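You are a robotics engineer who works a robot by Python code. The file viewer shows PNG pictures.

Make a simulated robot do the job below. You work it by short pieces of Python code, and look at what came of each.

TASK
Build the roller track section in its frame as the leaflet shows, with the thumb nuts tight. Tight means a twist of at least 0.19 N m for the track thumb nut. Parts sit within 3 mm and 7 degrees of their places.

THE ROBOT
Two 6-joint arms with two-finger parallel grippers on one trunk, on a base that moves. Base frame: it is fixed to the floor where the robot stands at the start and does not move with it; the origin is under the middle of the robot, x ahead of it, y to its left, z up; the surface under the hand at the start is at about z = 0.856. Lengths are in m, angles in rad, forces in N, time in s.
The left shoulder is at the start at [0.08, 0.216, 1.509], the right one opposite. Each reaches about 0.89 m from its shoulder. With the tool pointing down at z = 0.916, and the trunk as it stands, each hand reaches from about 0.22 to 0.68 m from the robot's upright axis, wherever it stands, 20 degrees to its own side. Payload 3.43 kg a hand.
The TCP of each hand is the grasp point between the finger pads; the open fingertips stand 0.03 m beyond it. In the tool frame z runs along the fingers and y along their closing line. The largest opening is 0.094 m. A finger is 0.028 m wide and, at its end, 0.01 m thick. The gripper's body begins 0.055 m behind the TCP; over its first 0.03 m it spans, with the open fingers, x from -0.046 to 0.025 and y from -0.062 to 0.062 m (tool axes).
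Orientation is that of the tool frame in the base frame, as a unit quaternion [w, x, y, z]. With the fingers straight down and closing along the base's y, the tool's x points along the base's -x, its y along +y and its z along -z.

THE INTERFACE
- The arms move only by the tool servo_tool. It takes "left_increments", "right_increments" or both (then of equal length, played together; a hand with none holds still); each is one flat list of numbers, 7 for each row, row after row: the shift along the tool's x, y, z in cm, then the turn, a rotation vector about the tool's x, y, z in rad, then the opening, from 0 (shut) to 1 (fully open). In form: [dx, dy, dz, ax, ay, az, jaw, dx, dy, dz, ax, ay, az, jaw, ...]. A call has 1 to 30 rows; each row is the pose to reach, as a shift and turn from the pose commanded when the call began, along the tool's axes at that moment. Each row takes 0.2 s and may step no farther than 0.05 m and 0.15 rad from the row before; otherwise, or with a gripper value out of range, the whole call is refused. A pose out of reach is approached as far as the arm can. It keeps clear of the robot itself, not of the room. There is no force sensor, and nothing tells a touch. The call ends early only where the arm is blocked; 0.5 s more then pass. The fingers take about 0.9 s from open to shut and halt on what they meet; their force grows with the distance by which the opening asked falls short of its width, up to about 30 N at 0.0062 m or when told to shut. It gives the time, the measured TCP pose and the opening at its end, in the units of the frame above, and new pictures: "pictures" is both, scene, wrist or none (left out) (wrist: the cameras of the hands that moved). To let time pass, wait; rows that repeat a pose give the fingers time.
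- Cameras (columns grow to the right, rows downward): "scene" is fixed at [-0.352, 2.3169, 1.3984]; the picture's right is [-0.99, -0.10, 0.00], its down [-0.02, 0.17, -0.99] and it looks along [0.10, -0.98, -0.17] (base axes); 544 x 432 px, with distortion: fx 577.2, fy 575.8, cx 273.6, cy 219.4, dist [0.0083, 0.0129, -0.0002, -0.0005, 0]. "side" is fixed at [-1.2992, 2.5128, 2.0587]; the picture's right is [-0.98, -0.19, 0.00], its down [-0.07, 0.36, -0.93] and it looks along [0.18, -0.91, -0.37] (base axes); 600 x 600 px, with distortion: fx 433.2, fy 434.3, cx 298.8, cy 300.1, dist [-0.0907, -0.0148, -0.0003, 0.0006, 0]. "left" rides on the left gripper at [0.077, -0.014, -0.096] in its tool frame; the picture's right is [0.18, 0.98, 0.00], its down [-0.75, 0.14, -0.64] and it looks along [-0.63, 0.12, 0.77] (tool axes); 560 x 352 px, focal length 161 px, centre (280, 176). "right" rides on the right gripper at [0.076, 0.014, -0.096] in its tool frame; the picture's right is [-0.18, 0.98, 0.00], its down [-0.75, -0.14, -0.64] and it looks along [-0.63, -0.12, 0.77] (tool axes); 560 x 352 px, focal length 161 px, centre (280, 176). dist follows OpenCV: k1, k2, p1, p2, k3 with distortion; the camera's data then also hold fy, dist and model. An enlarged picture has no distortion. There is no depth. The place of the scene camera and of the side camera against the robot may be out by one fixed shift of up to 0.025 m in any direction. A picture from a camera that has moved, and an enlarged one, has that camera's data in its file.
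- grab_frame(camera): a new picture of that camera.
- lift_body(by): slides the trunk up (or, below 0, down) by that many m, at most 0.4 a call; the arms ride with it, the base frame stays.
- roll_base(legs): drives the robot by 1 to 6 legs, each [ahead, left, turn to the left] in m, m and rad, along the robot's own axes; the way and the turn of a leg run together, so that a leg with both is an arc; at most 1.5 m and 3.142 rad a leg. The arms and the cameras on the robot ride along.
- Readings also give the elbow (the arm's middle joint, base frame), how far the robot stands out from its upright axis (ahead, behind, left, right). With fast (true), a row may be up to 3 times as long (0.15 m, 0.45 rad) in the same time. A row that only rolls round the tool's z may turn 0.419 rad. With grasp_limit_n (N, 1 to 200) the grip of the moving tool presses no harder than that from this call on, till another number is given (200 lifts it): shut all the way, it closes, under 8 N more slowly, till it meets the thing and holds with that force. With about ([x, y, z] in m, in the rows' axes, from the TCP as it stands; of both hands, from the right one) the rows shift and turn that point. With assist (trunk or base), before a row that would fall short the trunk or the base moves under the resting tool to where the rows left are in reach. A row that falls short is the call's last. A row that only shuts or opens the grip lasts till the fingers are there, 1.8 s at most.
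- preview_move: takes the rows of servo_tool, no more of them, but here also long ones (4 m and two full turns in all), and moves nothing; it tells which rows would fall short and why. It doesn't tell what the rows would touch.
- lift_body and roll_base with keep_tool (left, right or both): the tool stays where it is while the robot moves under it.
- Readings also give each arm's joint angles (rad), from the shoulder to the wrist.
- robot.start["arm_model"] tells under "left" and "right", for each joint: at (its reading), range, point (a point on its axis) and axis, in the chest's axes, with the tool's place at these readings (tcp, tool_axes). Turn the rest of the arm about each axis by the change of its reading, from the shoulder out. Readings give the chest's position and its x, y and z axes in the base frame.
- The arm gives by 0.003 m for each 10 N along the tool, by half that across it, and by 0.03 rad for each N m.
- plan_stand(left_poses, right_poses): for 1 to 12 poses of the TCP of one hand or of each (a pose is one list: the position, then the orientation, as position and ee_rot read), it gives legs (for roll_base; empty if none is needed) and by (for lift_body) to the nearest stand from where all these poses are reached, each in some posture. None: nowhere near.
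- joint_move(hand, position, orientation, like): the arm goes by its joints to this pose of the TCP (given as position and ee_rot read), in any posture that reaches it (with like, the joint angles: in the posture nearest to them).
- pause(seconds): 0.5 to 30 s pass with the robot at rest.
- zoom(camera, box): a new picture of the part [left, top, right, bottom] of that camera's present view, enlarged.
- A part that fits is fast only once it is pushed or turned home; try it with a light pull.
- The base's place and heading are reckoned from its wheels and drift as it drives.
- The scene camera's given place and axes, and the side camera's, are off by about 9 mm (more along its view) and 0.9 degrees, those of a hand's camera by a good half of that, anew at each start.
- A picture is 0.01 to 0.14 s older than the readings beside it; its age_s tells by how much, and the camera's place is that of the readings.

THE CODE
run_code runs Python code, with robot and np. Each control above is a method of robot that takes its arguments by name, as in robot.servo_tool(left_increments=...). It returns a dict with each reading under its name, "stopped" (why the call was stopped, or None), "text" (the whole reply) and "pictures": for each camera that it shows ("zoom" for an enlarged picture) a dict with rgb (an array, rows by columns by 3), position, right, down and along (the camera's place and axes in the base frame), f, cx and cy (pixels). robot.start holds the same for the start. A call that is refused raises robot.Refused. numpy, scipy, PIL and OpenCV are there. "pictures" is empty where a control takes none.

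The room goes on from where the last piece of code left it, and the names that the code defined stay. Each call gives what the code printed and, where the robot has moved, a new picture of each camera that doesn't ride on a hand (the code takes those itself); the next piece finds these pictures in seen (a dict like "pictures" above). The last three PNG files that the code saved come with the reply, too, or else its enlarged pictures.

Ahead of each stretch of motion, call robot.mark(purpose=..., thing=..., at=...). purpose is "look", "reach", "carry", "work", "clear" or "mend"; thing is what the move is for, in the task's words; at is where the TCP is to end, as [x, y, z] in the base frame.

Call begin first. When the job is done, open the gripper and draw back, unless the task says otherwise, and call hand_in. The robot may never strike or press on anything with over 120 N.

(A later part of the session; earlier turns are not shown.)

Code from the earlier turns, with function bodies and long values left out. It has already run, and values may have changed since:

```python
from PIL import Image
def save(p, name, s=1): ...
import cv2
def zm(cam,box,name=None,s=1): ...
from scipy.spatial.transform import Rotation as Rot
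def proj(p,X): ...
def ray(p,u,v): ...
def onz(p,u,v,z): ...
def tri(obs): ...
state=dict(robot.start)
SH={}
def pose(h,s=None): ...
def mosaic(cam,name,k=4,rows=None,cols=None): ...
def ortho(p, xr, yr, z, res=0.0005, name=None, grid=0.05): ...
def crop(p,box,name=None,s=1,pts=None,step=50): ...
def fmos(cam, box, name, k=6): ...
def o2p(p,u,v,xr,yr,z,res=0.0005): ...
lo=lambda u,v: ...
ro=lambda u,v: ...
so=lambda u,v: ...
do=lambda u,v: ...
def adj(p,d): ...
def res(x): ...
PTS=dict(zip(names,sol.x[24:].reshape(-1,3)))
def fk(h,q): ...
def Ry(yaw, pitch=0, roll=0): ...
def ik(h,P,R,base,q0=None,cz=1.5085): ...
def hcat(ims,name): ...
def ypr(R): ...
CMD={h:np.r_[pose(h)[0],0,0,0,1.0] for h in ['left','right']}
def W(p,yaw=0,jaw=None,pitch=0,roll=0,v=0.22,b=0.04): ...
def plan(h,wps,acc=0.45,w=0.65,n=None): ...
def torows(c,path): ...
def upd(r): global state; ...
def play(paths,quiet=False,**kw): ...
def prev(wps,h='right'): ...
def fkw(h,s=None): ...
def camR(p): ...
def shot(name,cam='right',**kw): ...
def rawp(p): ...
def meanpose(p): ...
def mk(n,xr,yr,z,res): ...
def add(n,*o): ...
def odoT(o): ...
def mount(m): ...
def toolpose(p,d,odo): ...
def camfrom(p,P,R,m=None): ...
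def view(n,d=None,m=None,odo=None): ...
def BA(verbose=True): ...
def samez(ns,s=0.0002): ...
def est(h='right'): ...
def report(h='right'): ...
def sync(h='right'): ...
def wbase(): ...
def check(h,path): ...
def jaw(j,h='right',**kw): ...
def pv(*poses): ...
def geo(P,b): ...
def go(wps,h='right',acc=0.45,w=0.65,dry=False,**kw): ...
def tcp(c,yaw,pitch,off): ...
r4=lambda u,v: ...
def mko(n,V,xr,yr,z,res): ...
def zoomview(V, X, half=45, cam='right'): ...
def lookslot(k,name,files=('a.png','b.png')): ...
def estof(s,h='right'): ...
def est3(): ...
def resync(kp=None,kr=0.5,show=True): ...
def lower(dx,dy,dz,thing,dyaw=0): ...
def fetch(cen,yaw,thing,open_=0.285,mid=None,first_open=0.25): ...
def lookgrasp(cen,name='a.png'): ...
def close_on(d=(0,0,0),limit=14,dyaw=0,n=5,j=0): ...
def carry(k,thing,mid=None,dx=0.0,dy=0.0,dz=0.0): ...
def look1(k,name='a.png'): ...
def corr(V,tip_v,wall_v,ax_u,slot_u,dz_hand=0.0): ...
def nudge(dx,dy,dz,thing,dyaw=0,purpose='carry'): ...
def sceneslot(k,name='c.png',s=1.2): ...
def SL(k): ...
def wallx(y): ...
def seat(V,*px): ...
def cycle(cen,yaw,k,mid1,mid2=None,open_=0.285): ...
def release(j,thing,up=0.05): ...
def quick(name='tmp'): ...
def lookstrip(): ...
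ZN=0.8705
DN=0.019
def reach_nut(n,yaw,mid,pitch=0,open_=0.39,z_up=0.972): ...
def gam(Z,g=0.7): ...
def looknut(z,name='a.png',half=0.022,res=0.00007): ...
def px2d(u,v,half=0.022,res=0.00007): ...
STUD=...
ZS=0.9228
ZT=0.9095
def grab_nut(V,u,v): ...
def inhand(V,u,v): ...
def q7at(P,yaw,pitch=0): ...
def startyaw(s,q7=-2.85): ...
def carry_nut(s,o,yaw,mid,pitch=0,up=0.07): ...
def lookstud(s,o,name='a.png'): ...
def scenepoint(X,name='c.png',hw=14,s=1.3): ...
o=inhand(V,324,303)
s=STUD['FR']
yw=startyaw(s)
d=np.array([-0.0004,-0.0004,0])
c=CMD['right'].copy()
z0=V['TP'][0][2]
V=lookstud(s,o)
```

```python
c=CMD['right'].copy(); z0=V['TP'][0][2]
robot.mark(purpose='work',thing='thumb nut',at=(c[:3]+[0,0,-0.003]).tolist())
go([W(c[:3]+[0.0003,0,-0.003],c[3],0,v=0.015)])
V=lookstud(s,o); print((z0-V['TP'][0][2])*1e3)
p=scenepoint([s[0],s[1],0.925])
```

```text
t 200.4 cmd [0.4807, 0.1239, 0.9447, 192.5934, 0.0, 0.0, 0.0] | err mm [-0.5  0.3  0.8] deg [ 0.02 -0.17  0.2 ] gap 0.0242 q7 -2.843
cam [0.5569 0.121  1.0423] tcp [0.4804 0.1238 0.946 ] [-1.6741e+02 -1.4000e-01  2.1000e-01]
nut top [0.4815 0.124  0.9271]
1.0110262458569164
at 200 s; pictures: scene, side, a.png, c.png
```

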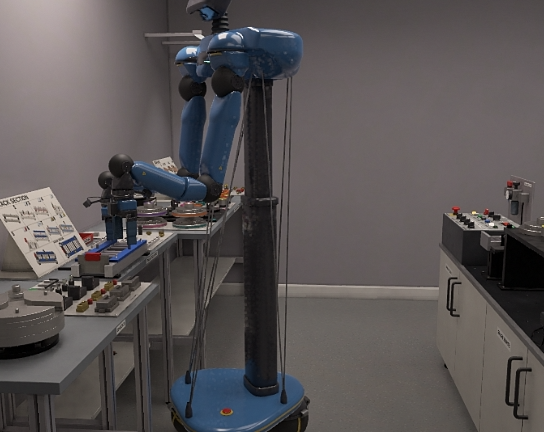

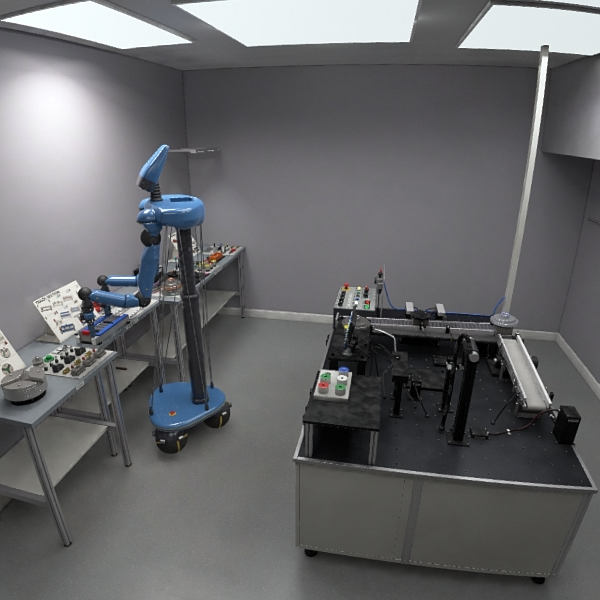

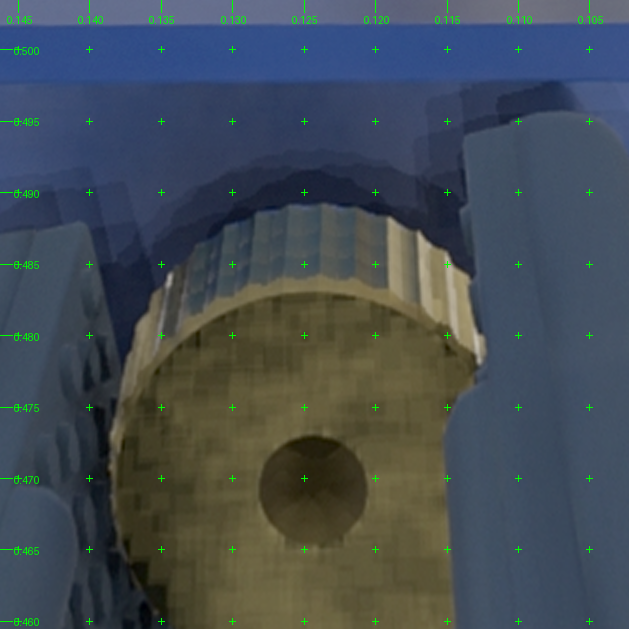

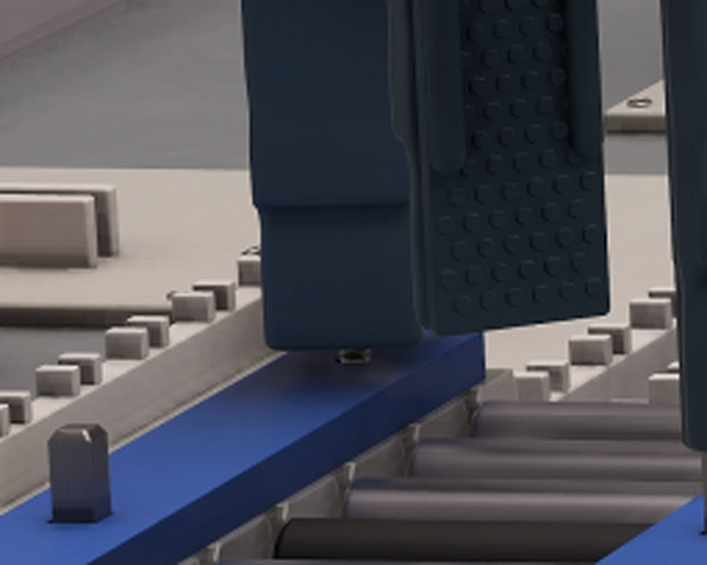

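```python
def ramp(total,step=0.415):
    n=int(np.ceil(abs(total)/step+1)); w=np.ones(n); w[0]=w[-1]=0.5
    return np.cumsum(w)/w.sum()*total
def roll(total,j,about=None,pre=None,**kw):
    rows=[]
    if pre is not None: rows+=[0,0,0,0,0,0,pre]
    for th in ramp(total): rows+=[0,0,0,0,0,float(th),j]
    a={} if about is None else {'about':[float(about[0]),float(about[1]),0.0]}
    t=robot.preview_move(right_increments=rows,**a)['text']
    if 'every row is in reach' not in t: raise RuntimeError(t)
    q0=state['right_joint angles'][6]
    r=robot.servo_tool(right_increments=rows,**a,**kw); c=CMD['right']; R0_=Ry(*c[3:6]); R1_=R0_@Rot.from_rotvec([0,0,total]).as_matrix()
    if about is not None: ab=np.array([about[0],about[1],0]); c[:3]=c[:3]+R0_@ab-R1_@ab
    e=ypr(R1_); y=c[3]-np.degrees(total); c[3]=y+(e[0]-y+180)%360-180; c[4:6]=e[1:]; c[6]=j
    upd(r); report(); print('   q7 moved %.3f of %.3f'%(state['right_joint angles'][6]-q0,total))
    if r['stopped'] or 'short' in r['text']: print(r['text']); raise RuntimeError('stopped')
    return r
robot.mark(purpose='work',thing='thumb nut',at=CMD['right'][:3].tolist())
roll(5.68,0,about=o)
V=lookstud(s,o); p=scenepoint([s[0],s[1],0.925])
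```

```text
t 203.8 cmd [0.4811, 0.1234, 0.9447, -132.8466, -0.0, 0.0, 0.0] | err mm [-0.4  0.2 -0.8] deg [0.17 0.41 0.12] gap 0.0241 q7 2.833
   q7 moved 5.676 of 5.680
cam [0.546  0.1657 1.0399] tcp [0.4808 0.1239 0.9443] [-1.3271e+02  3.7000e-01  8.0000e-02]
nut top [0.4814 0.1246 0.9254]
at 204 s; pictures: scene, side, a.png, c.png
```

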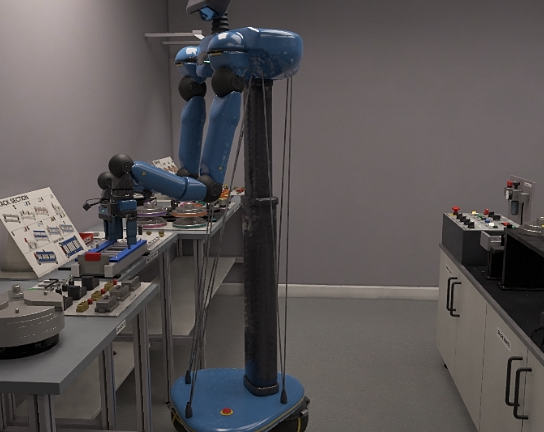

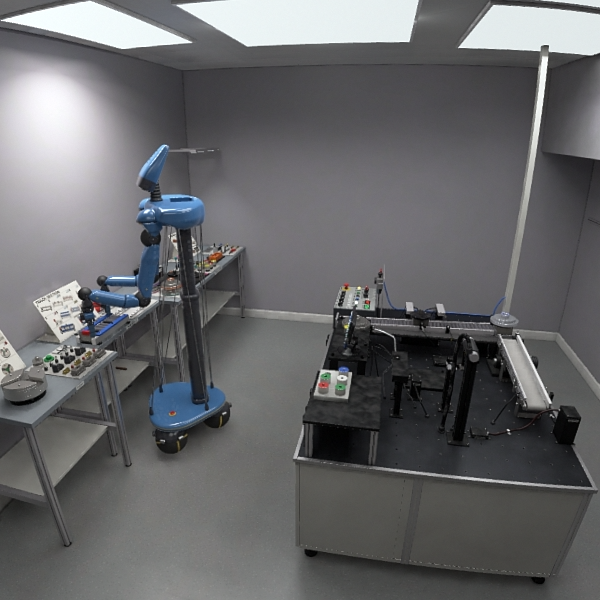

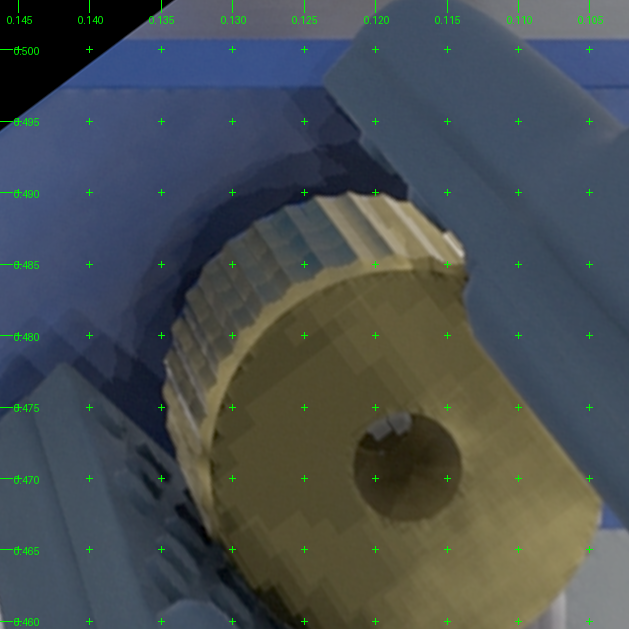

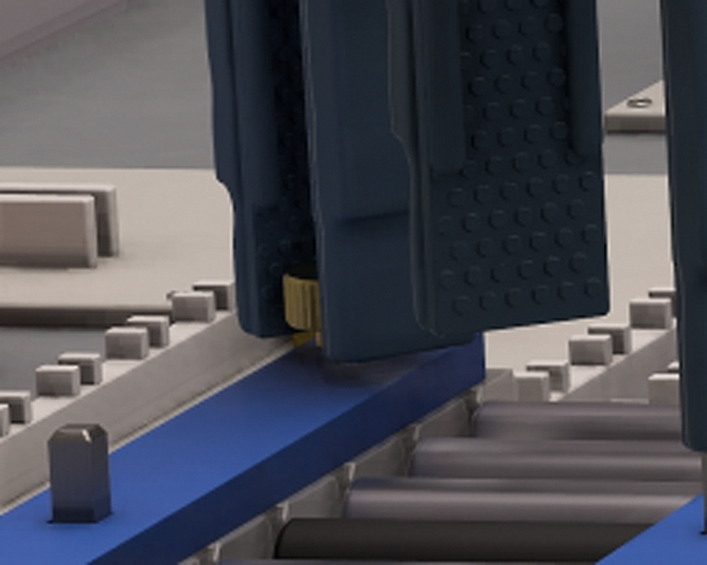

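```python
robot.mark(purpose='work',thing='thumb nut',at=CMD['right'][:3].tolist())
roll(-5.68,0.335,pre=0.335)
def lookon(s,ztop,name='a.png'):
    V=quick(); P,R=V['TP']; C=P+R@[0,0,P[2]-ztop]
    Z=gam(zoomview(V,[C[0],C[1],ztop])); ortho(Z,[C[0]-0.022,C[0]+0.022],[C[1]-0.022,C[1]+0.022],ztop,name=name,res=0.00007,grid=0.005)
    print('axis',np.round(C,4)); V['C']=C; return V
V=lookon(s,0.926); p=scenepoint([s[0],s[1],0.925])
```

```text
t 207.6 cmd [0.4811, 0.1234, 0.9447, 192.5934, -0.0, 0.0, 0.335] | err mm [ 1.1  0.7 -2.2] deg [ 0.03 -0.07  0.18] gap 0.0313 q7 -2.845
   q7 moved -5.678 of -5.680
cam [0.5588 0.1209 1.0388] tcp [0.4822 0.1237 0.9426] [-1.6739e+02 -1.1000e-01  1.8000e-01]
axis [0.4822 0.1236 0.926 ]
at 208 s; pictures: scene, side, a.png, c.png
```

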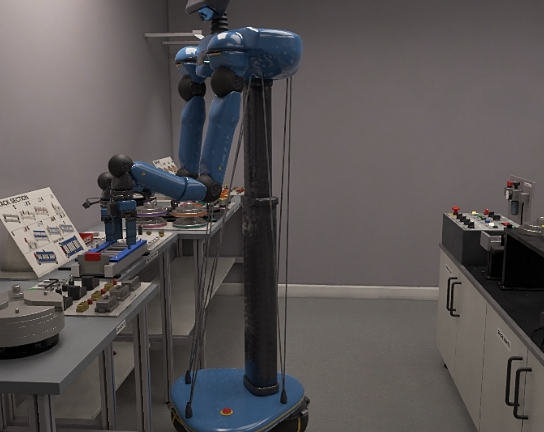

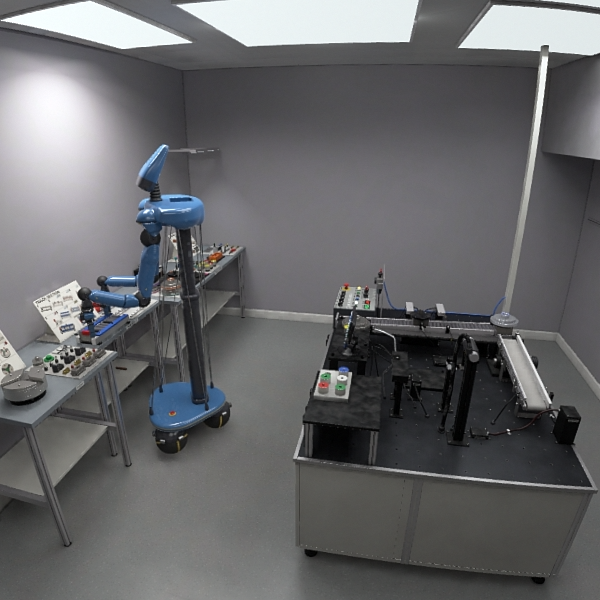

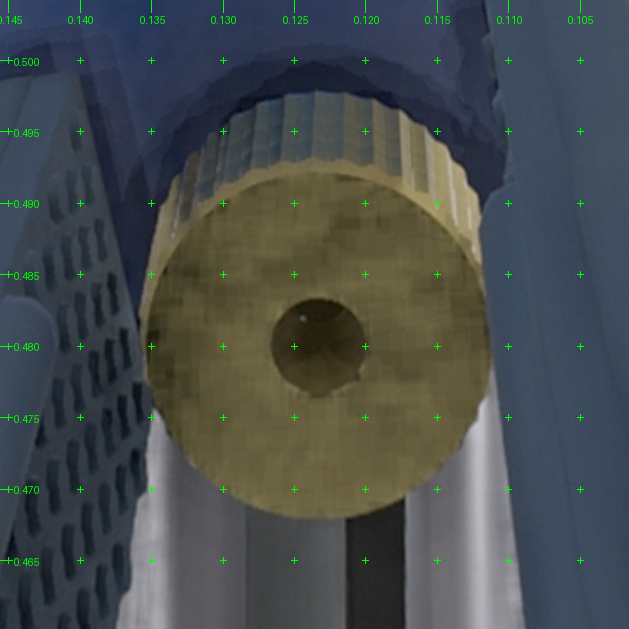

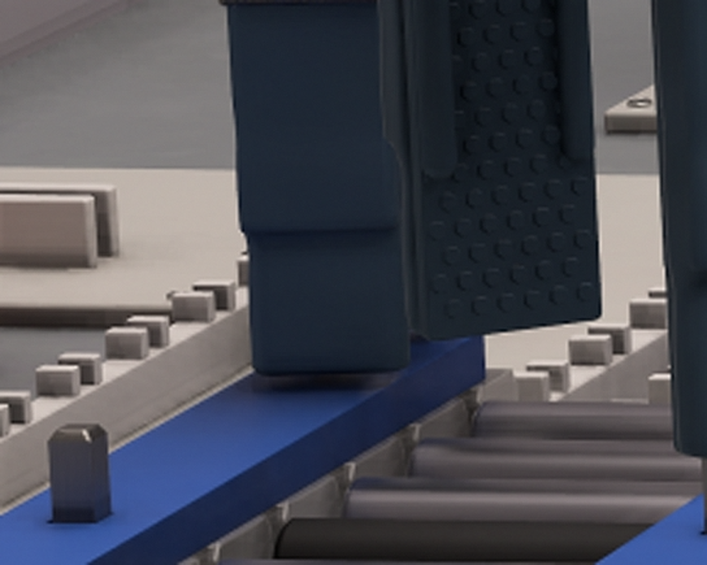

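```python
def stroke(d=(0,0,0),total=5.68,limit=20):
    c=CMD['right']; R0_=Ry(*c[3:6]); dl=list(R0_.T@np.array(d,float)/10)   # mm -> cm, tool axes
    rows=[]
    if np.linalg.norm(d)>0.3: rows+=dl+[0,0,0,float(c[6])]
    else: dl=[0,0,0]; d=(0,0,0)
    rows+=dl+[0,0,0,0]
    for th in ramp(total): rows+=dl+[0,0,float(th),0]
    rows=[float(x) for x in rows]
    t=robot.preview_move(right_increments=rows)['text']
    if 'every row is in reach' not in t: raise RuntimeError(t)
    q0=state['right_joint angles'][6]
    robot.mark(purpose='work',thing='thumb nut',at=(c[:3]+np.array(d)/1e3).tolist())
    r=robot.servo_tool(right_increments=rows,grasp_limit_n=limit)
    R1_=R0_@Rot.from_rotvec([0,0,total]).as_matrix(); c[:3]+=np.array(d)/1e3
    e=ypr(R1_); y=c[3]-np.degrees(total); c[3]=y+(e[0]-y+180)%360-180; c[4:6]=e[1:]; c[6]=0
    upd(r); report(); print('   q7 moved %.3f of %.3f'%(state['right_joint angles'][6]-q0,total))
    if r['stopped'] or 'short' in r['text']: print(r['text']); raise RuntimeError('stopped')
stroke((-1.0,-0.2,1.0))
V=lookon(s,0.9255); p=scenepoint([s[0],s[1],0.925])
```

```text
t 212.0 cmd [0.4801, 0.1232, 0.9457, -132.8466, -0.0, 0.0, 0.0] | err mm [ 0.5  0.  -2.9] deg [-0.04 -0.2   0.13] gap 0.024 q7 2.836
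   q7 moved 5.681 of 5.680
cam [0.5455 0.1642 1.039 ] tcp [0.4808 0.1232 0.9427] [-1.329e+02 -1.600e-01  1.100e-01]
axis [0.4809 0.1232 0.9255]
at 212 s; pictures: scene, side, a.png, c.png
```

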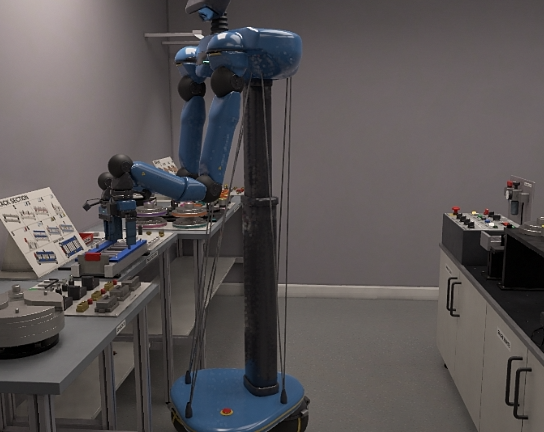

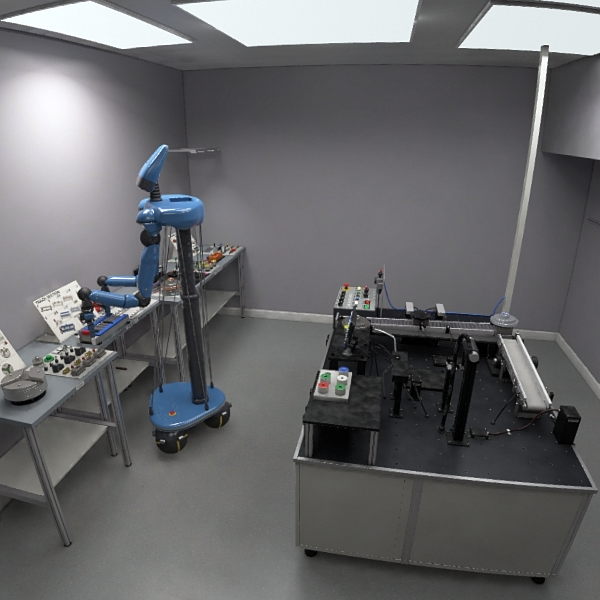

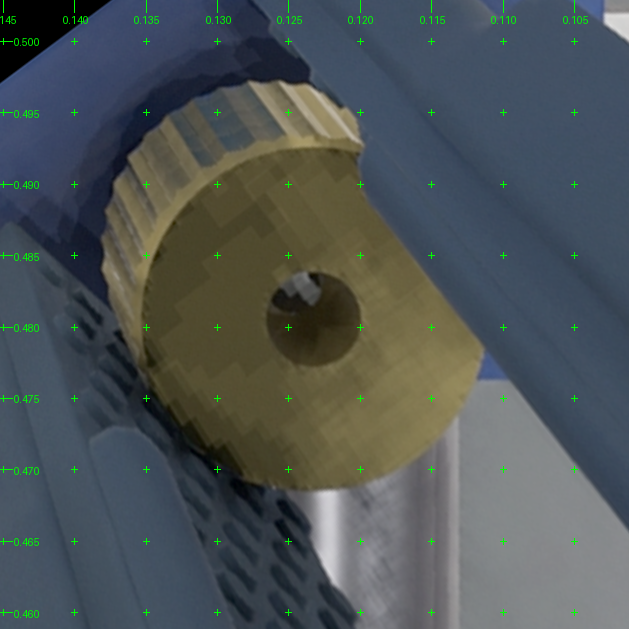

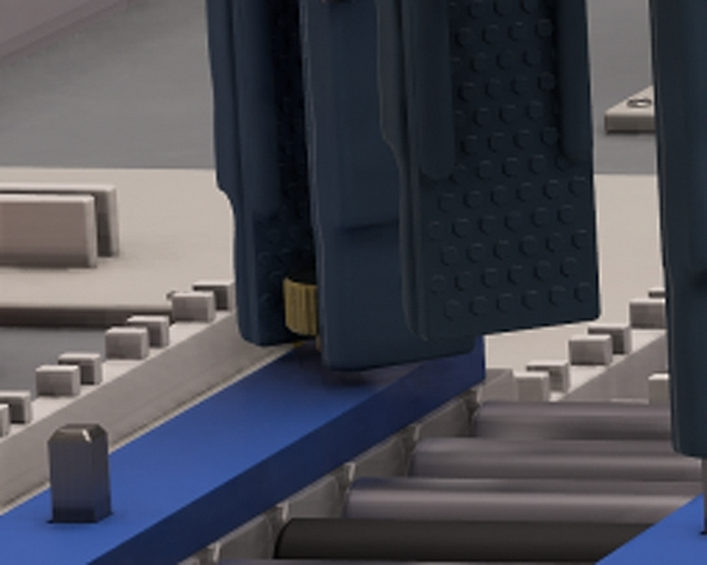

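```python
def twist():
    P,R=est3(); return float((ypr(R)[0]-CMD['right'][3]+180)%360-180)
def knurl(s):
    p=scenepoint([s[0],s[1],0.925],None); a=p['rgb'].astype(float)
    u,v=proj({**view('S0'),'f':p['f'],'cx':p['cx'],'cy':p['cy']},[s[0],s[1],0.92])
    m=(a[...,0]>1.5*a[...,2])&(a[...,1]>1.25*a[...,2])&(a[...,0]>55)&(a[...,0]<1.45*a[...,1])
    m[:int(v-45)]=0; m[int(v+45):]=0; m[:,:int(u-62)]=0; m[:,int(u+62):]=0
    rows=np.where(m.sum(1)>=6)[0]; return p,((rows.min(),rows.max()) if len(rows) else None)
p,k=knurl(s); print('knurl',k,'twist',twist())
ims=[]
for i in range(2):
    roll(-5.68,0.335,pre=0.335)
    stroke()
    tw=twist(); p,k=knurl(s); print('knurl',k,'twist',round(tw,2))
    V=lookon(s,0.9245); ims.append(Image.open('a.png').copy())
    if tw>0.35: break
hcat(ims,'a.png'); save(p,'c.png',1.3)
```

```text
knurl (np.int64(217), np.int64(256)) twist -0.04849629467182126
t 216.1 cmd [0.4801, 0.1232, 0.9457, 192.5934, -0.0, 0.0, 0.335] | err mm [ 2.  -0.  -3.2] deg [ 0.03 -0.13  0.19] gap 0.031 q7 -2.847
   q7 moved -5.683 of -5.680
t 220.1 cmd [0.4801, 0.1232, 0.9457, -132.8466, -0.0, 0.0, 0.0] | err mm [ 2.3  1.1 -3.2] deg [0.08 0.16 0.07] gap 0.0238 q7 2.836
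   q7 moved 5.683 of 5.680
knurl (np.int64(220), np.int64(259)) twist 0.06
cam [0.5472 0.1655 1.0384] tcp [0.4822 0.1241 0.9426] [-1.328e+02  1.500e-01  1.100e-01]
axis [0.4822 0.124  0.9245]
t 223.9 cmd [0.4801, 0.1232, 0.9457, 192.5934, -0.0, 0.0, 0.335] | err mm [ 1.8  2.  -1.1] deg [ 0.09 -0.13  0.13] gap 0.0319 q7 -2.843
   q7 moved -5.679 of -5.680
t 228.2 cmd [0.4801, 0.1232, 0.9457, -132.8466, -0.0, 0.0, 0.0] | err mm [ 2.5  1.1 -2.8] deg [-0.15  0.15  0.06] gap 0.0232 q7 2.838
   q7 moved 5.681 of 5.680
knurl (np.int64(224), np.int64(263)) twist -0.16
cam [0.5474 0.1653 1.0386] tcp [0.4823 0.1242 0.9427] [-1.3301e+02  1.2000e-01  9.0000e-02]
axis [0.4823 0.1241 0.9245]
at 228 s; pictures: scene, side, a.png, c.png
```

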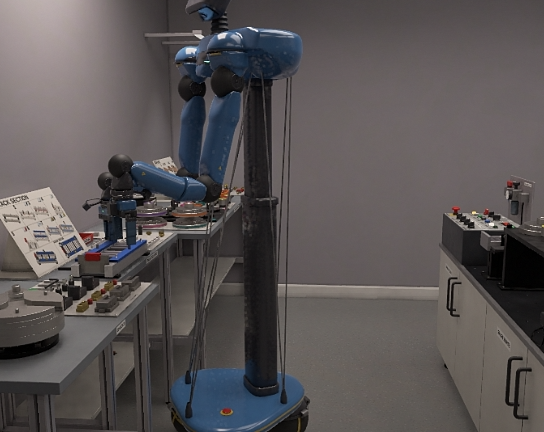

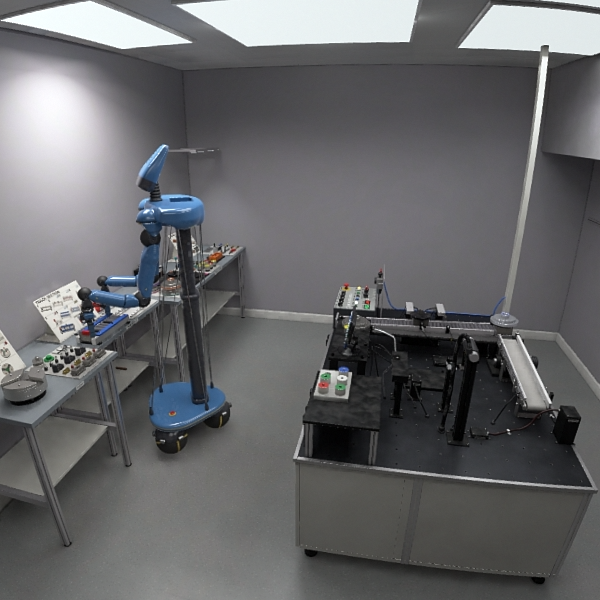

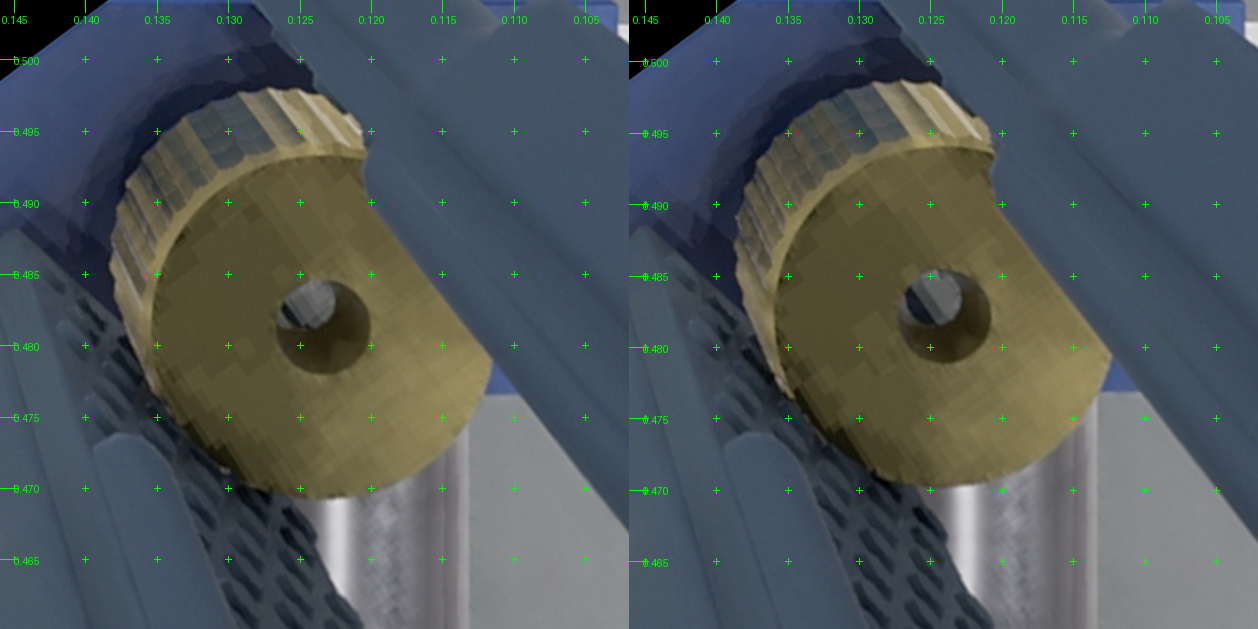

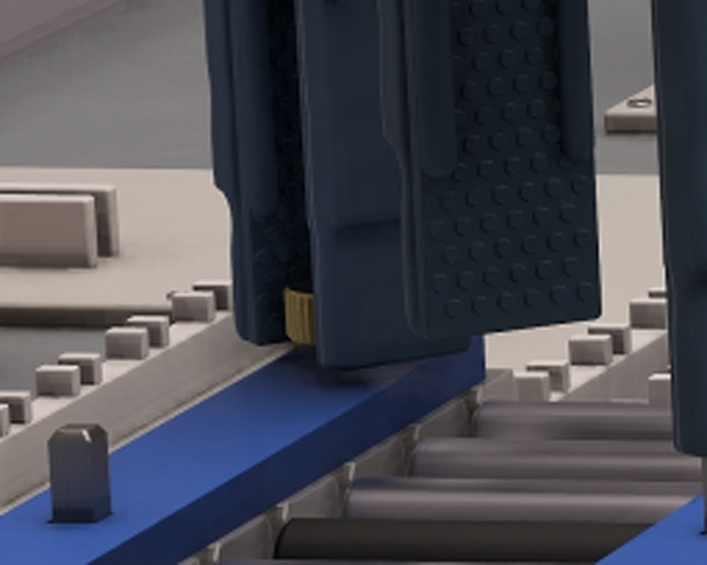

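```python
def again(d=(0,0,0),ztop=0.9238,total=5.68,limit=20):
    robot.mark(purpose='work',thing='thumb nut',at=CMD['right'][:3].tolist())
    roll(-total,0.335,pre=0.335)
    V=lookon(s,ztop,'b.png')
    stroke(d,total,limit)
    tw=twist(); p,k=knurl(s); print('knurl',k,'twist',round(tw,2))
    V=lookon(s,ztop); hcat([Image.open('b.png').copy(),Image.open('a.png').copy()],'a.png'); save(p,'c.png',1.3); return tw
tw=again((-0.6,0,0))
```

```text
t 232.3 cmd [0.4801, 0.1232, 0.9457, 192.5934, -0.0, 0.0, 0.335] | err mm [ 1.7  2.4 -2.6] deg [0.32 0.04 0.21] gap 0.0315 q7 -2.847
   q7 moved -5.685 of -5.680
cam [0.5583 0.1229 1.0391] tcp [0.4815 0.1252 0.9431] [-1.6708e+02  4.0000e-02  2.1000e-01]
axis [0.4815 0.1251 0.9238]
t 236.6 cmd [0.4795, 0.1232, 0.9457, -132.8466, -0.0, 0.0, 0.0] | err mm [ 1.6  1.2 -1.1] deg [0.19 0.02 0.19] gap 0.0242 q7 2.836
   q7 moved 5.683 of 5.680
knurl (np.int64(226), np.int64(265)) twist 0.16
cam [0.5458 0.1656 1.0405] tcp [0.4812 0.1241 0.9444] [-1.3269e+02 -1.0000e-02  2.1000e-01]
axis [0.4812 0.1241 0.9238]
at 237 s; pictures: scene, side, b.png, a.png, c.png
```

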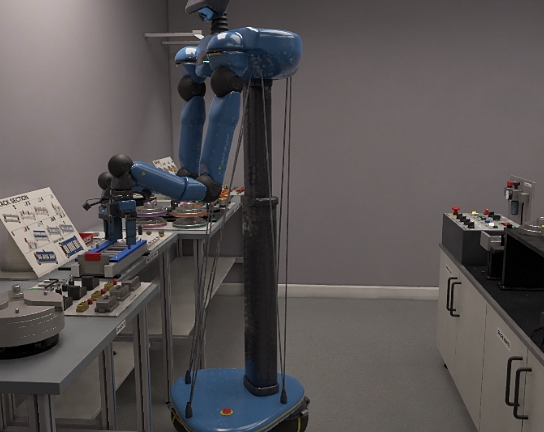

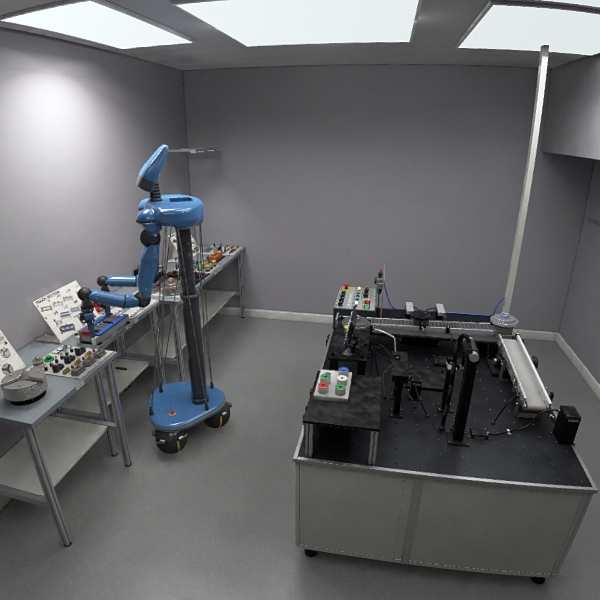

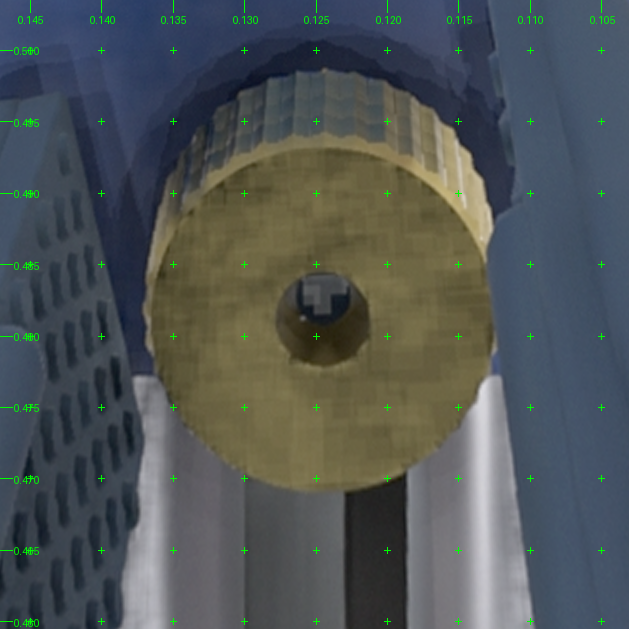

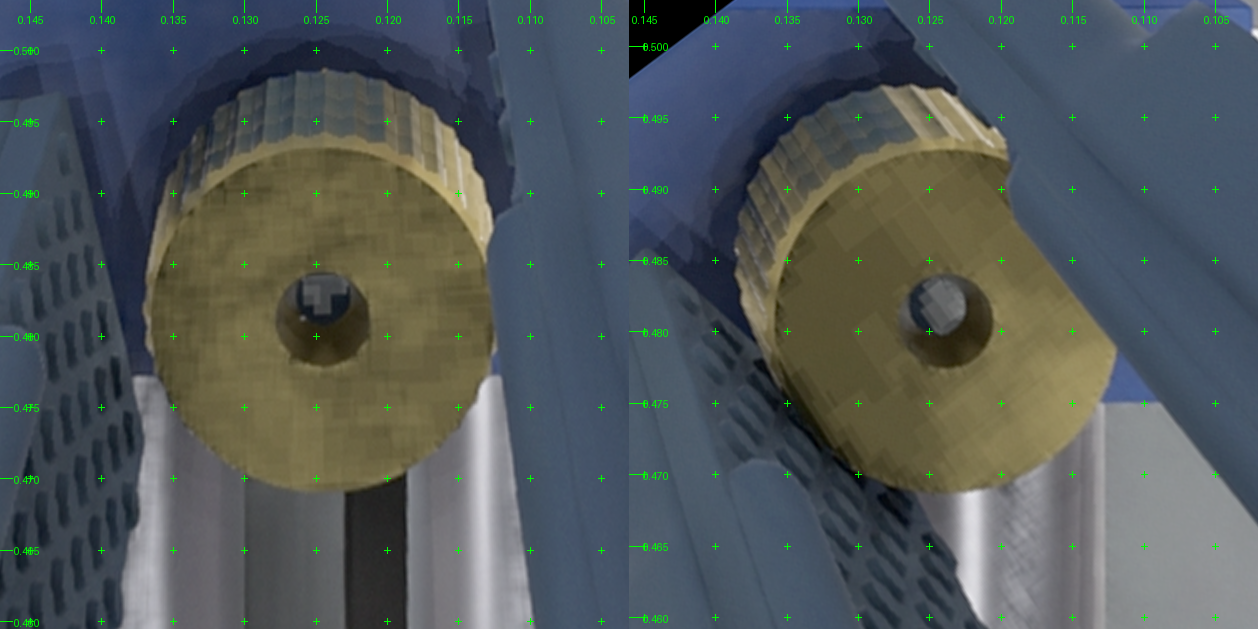

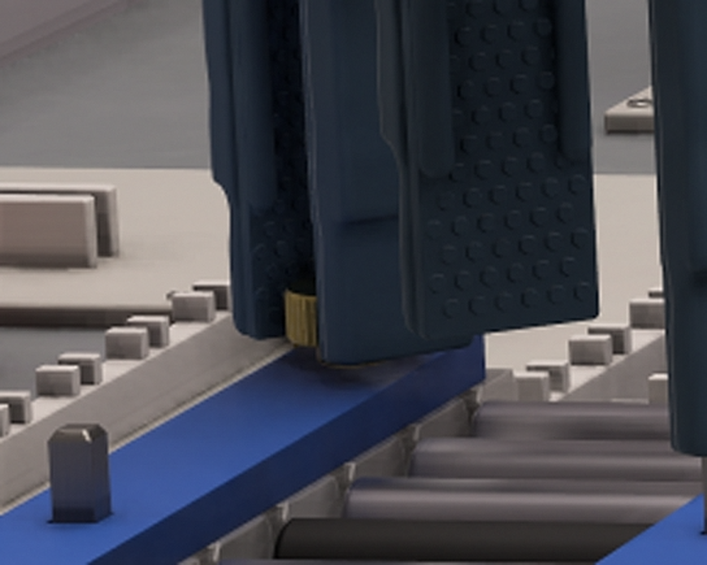

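```python
def nutpic(ztop):
    V=quick(); P,R=V['TP']; C=P+R@[0,0,P[2]-ztop]
    Z=gam(zoomview(V,[C[0],C[1],ztop])); im=ortho(Z,[C[0]-0.022,C[0]+0.022],[C[1]-0.022,C[1]+0.022],ztop,res=0.00007)
    a=im.astype(float); g=cv2.GaussianBlur(a,(0,0),1.2)
    gx=cv2.Sobel(g,cv2.CV_64F,1,0); gy=cv2.Sobel(g,cv2.CV_64F,0,1); mag=np.sqrt((gx**2+gy**2).sum(2)); mag=np.minimum(mag,np.percentile(mag,97))
    th=np.linspace(0,2*np.pi,90,endpoint=False); best=(0,)
    for cu in np.arange(270,360,1.0):
        for cv_ in np.arange(270,360,1.0):
            sc=mag[np.round(cv_+46.5*np.sin(th)).astype(int),np.round(cu+46.5*np.cos(th)).astype(int)].mean()
            if sc>best[0]: best=(sc,cu,cv_)
    cu,cv_=best[1:]; d=px2d(cu+.5,cv_+.5); N=np.array([C[0]+d[0],C[1]+d[1],ztop])
    ang=np.radians(np.arange(0,360,0.25)); out=[]
    for dz in np.arange(0.002,-0.010,-0.00012):
        r=0.0121-max(dz,0); X=N+np.stack([r*np.cos(ang),r*np.sin(ang),np.full_like(ang,min(dz,0))],1); uv=proj(Z,X)-.5
        out.append(cv2.remap(Z['rgb'],uv[None,:,0].astype(np.float32),uv[None,:,1].astype(np.float32),cv2.INTER_CUBIC)[0])
    az=np.degrees(np.arctan2(*(V['position']-N)[[1,0]]))
    print('nut off axis mm',np.round(d[:2]*1e3,2),'camera azimuth',round(az)); return dict(im=im,un=np.array(out),az=az,d=d,V=V)
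def compare(A,B,name='a.png'):
    az=A['az']+((B['az']-A['az']+180)%360-180)/2; i=(np.arange(-200,200)+int(az*4))%1440
    I=np.vstack([A['un'][:,i],np.zeros((3,400,3),np.uint8),B['un'][:,i]])
    Image.fromarray(I).resize((1200,int(I.shape[0]*2.5)),Image.BICUBIC).save(name)
robot.mark(purpose='work',thing='thumb nut',at=CMD['right'][:3].tolist())
roll(-0.785,0.335,pre=0.335)
A=nutpic(0.9236)
stroke((0,0,0),0.785,200)
B=nutpic(0.9236); print('twist',twist(),knurl(s)[1]); compare(A,B)
```

```text
t 238.3 cmd [0.4795, 0.1232, 0.9457, -87.8694, -0.0, 0.0, 0.335] | err mm [ 1.5  1.7 -2. ] deg [-0.11  0.05  0.29] gap 0.0312 q7 2.053
   q7 moved -0.783 of -0.785
cam [0.4973 0.1998 1.0402] tcp [0.4808 0.1248 0.9442] [-8.795e+01  4.000e-02  3.200e-01]
nut off axis mm [ 0.69 -0.43] camera azimuth 78
t 239.9 cmd [0.4795, 0.1232, 0.9457, -132.8466, -0.0, 0.0, 0.0] | err mm [ 1.8  1.1 -1.6] deg [0.46 0.08 0.24] gap 0.0237 q7 2.829
   q7 moved 0.776 of 0.785
cam [0.546  0.166  1.0398] tcp [0.4816 0.124  0.9438] [-1.3243e+02  8.0000e-02  2.7000e-01]
nut off axis mm [-0.3  -0.01] camera azimuth 33
twist 0.4255802857363449 (np.int64(226), np.int64(265))
at 240 s; pictures: scene, side, a.png
```

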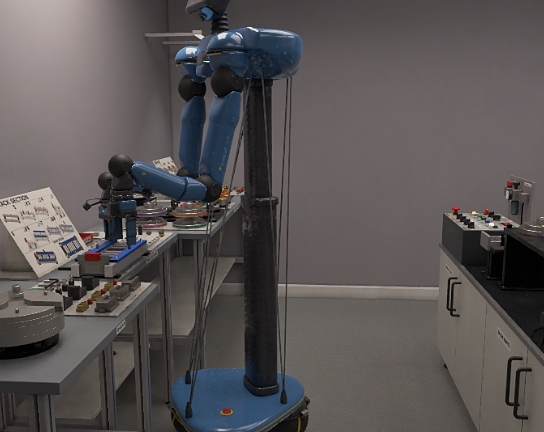

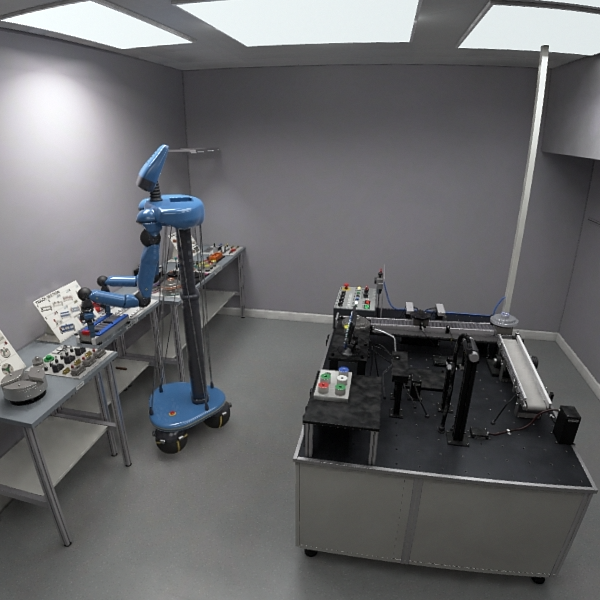

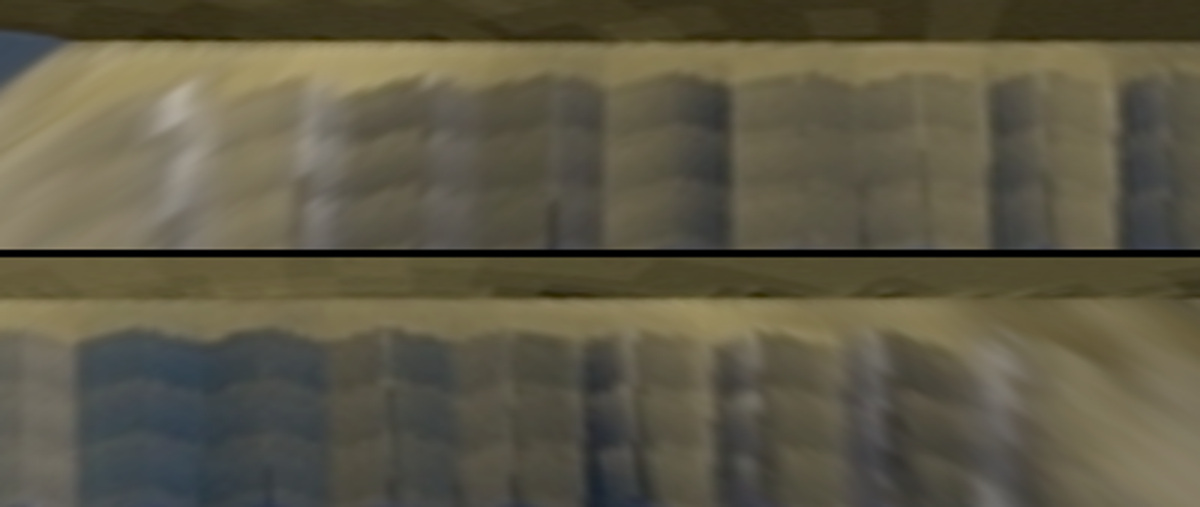

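```python
def more(th):
    robot.mark(purpose='work',thing='thumb nut',at=CMD['right'][:3].tolist())
    r=robot.servo_tool(right_increments=[0,0,0,0,0,th/2,0,0,0,0,0,0,th,0]); CMD['right'][3]-=np.degrees(th); upd(r); report()
more(0.0925)
C_=nutpic(0.9236); print('twist',twist()); compare(B,C_)
```

```text
t 240.6 cmd [0.4795, 0.1232, 0.9457, -138.1465, -0.0, 0.0, 0.0] | err mm [ 1.7  1.3 -1.6] deg [0.43 0.23 0.14] gap 0.0238 q7 2.922
cam [0.5495 0.1602 1.0398] tcp [0.481  0.1244 0.9441] [-137.76    0.26    0.16]
nut off axis mm [-0.43 -0.08] camera azimuth 28
twist 0.3879830231441872
at 241 s; pictures: scene, side, a.png
```

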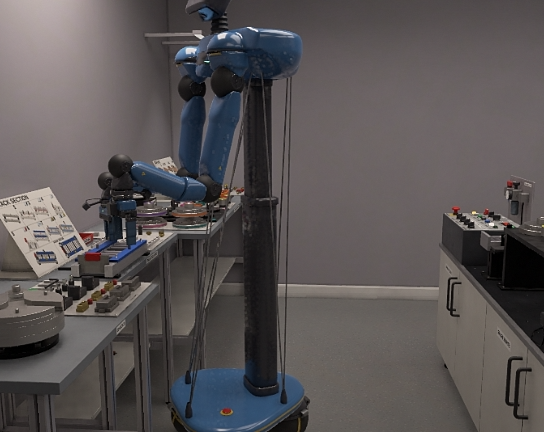

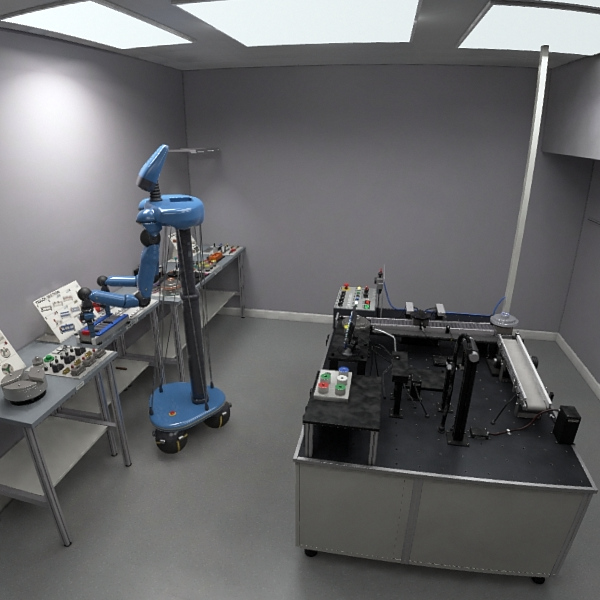

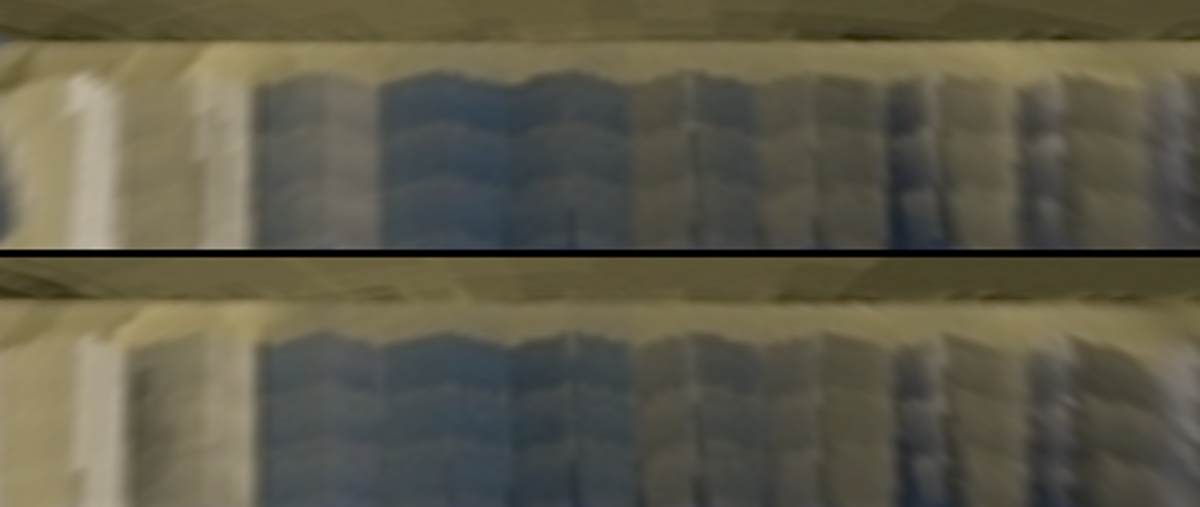

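```python
c=release(0.36,'thumb nut')
g=reach_nut(PTS['nut1'],8,[W([0.475,-0.07,0.972],-62,0.37,b=0.06)],open_=0.37)
V=looknut(ZN); A=nutpic(ZN)
p=scenepoint([0.4815,0.124,0.92],hw=10,s=1.5)
```

```text
t 241.5 cmd [0.4795, 0.1232, 0.9457, -138.1465, -0.0, 0.0, 0.36] | err mm [ 2.3  1.6 -1.2] deg [-0.17  0.17  0.16] gap 0.0338 q7 2.932
resync [ 2.3  1.  -1.2] [-0.19  0.2   0.17]
t 247.0 cmd [0.4458, -0.2543, 0.8895, 8.0, 0.0, 0.0, 0.37] | err mm [ 2.   2.8 -0.7] deg [-0.    0.14 -0.01] gap 0.035 q7 -0.782
cam [ 0.3712 -0.2426  0.9848] tcp [ 0.4477 -0.2518  0.8889] [7.98 0.11 0.02]
centre of picture [ 0.4478 -0.2517  0.8699]
cam [ 0.3712 -0.2426  0.9848] tcp [ 0.4477 -0.2518  0.8889] [7.98 0.11 0.02]
nut off axis mm [-0.3  -2.46] camera azimuth 171
at 247 s; pictures: scene, side, a.png, c.png
```

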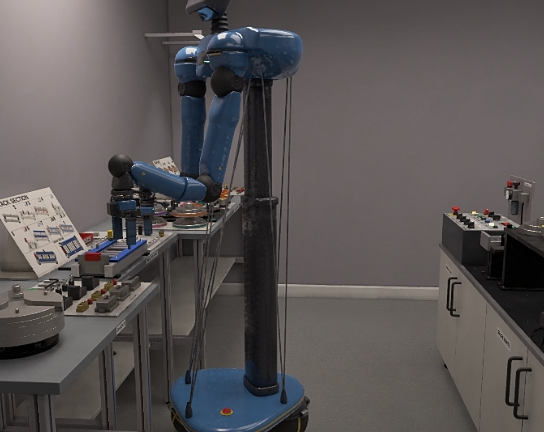

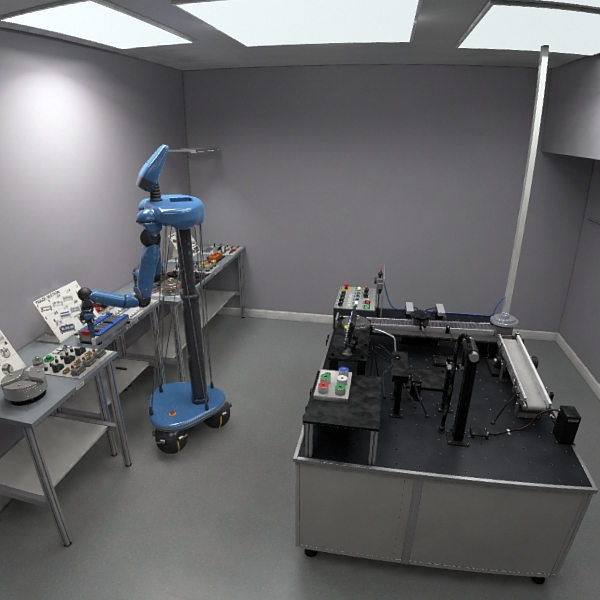

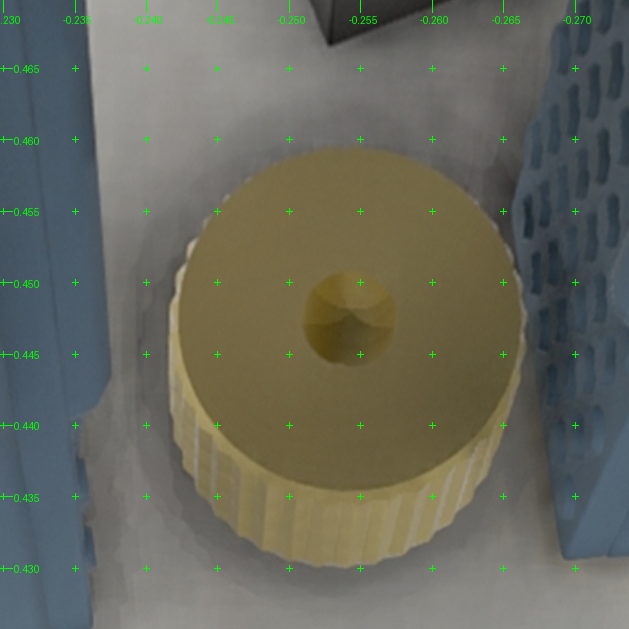

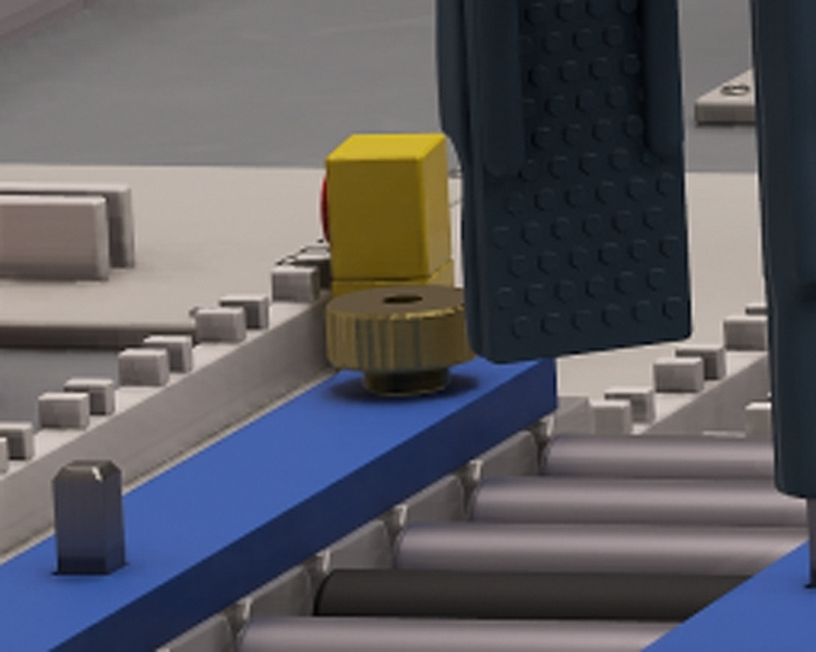

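```python
V=grab_nut(V,349.5,319)
print(nutpic(ZN)['d'])
```

```text
t 248.3 cmd [0.4475, -0.2539, 0.8894, 7.9954, 0.0573, 0.0076, 0.0] | err mm [-2.3 -2.2  0.1] deg [0.03 0.06 0.  ] gap 0.0239 q7 -0.796
cam [ 0.369  -0.2471  0.9852] tcp [ 0.4455 -0.2562  0.8894] [8.   0.13 0.02]
centre of picture [ 0.4456 -0.2562  0.8704]
cam [ 0.369  -0.2471  0.9852] tcp [ 0.4455 -0.2562  0.8894] [8.   0.13 0.02]
nut off axis mm [ 0.97 -0.01] camera azimuth 173
[ 9.65e-04 -1.50e-05  0.00e+00]
at 248 s; pictures: scene, side, b.png
```

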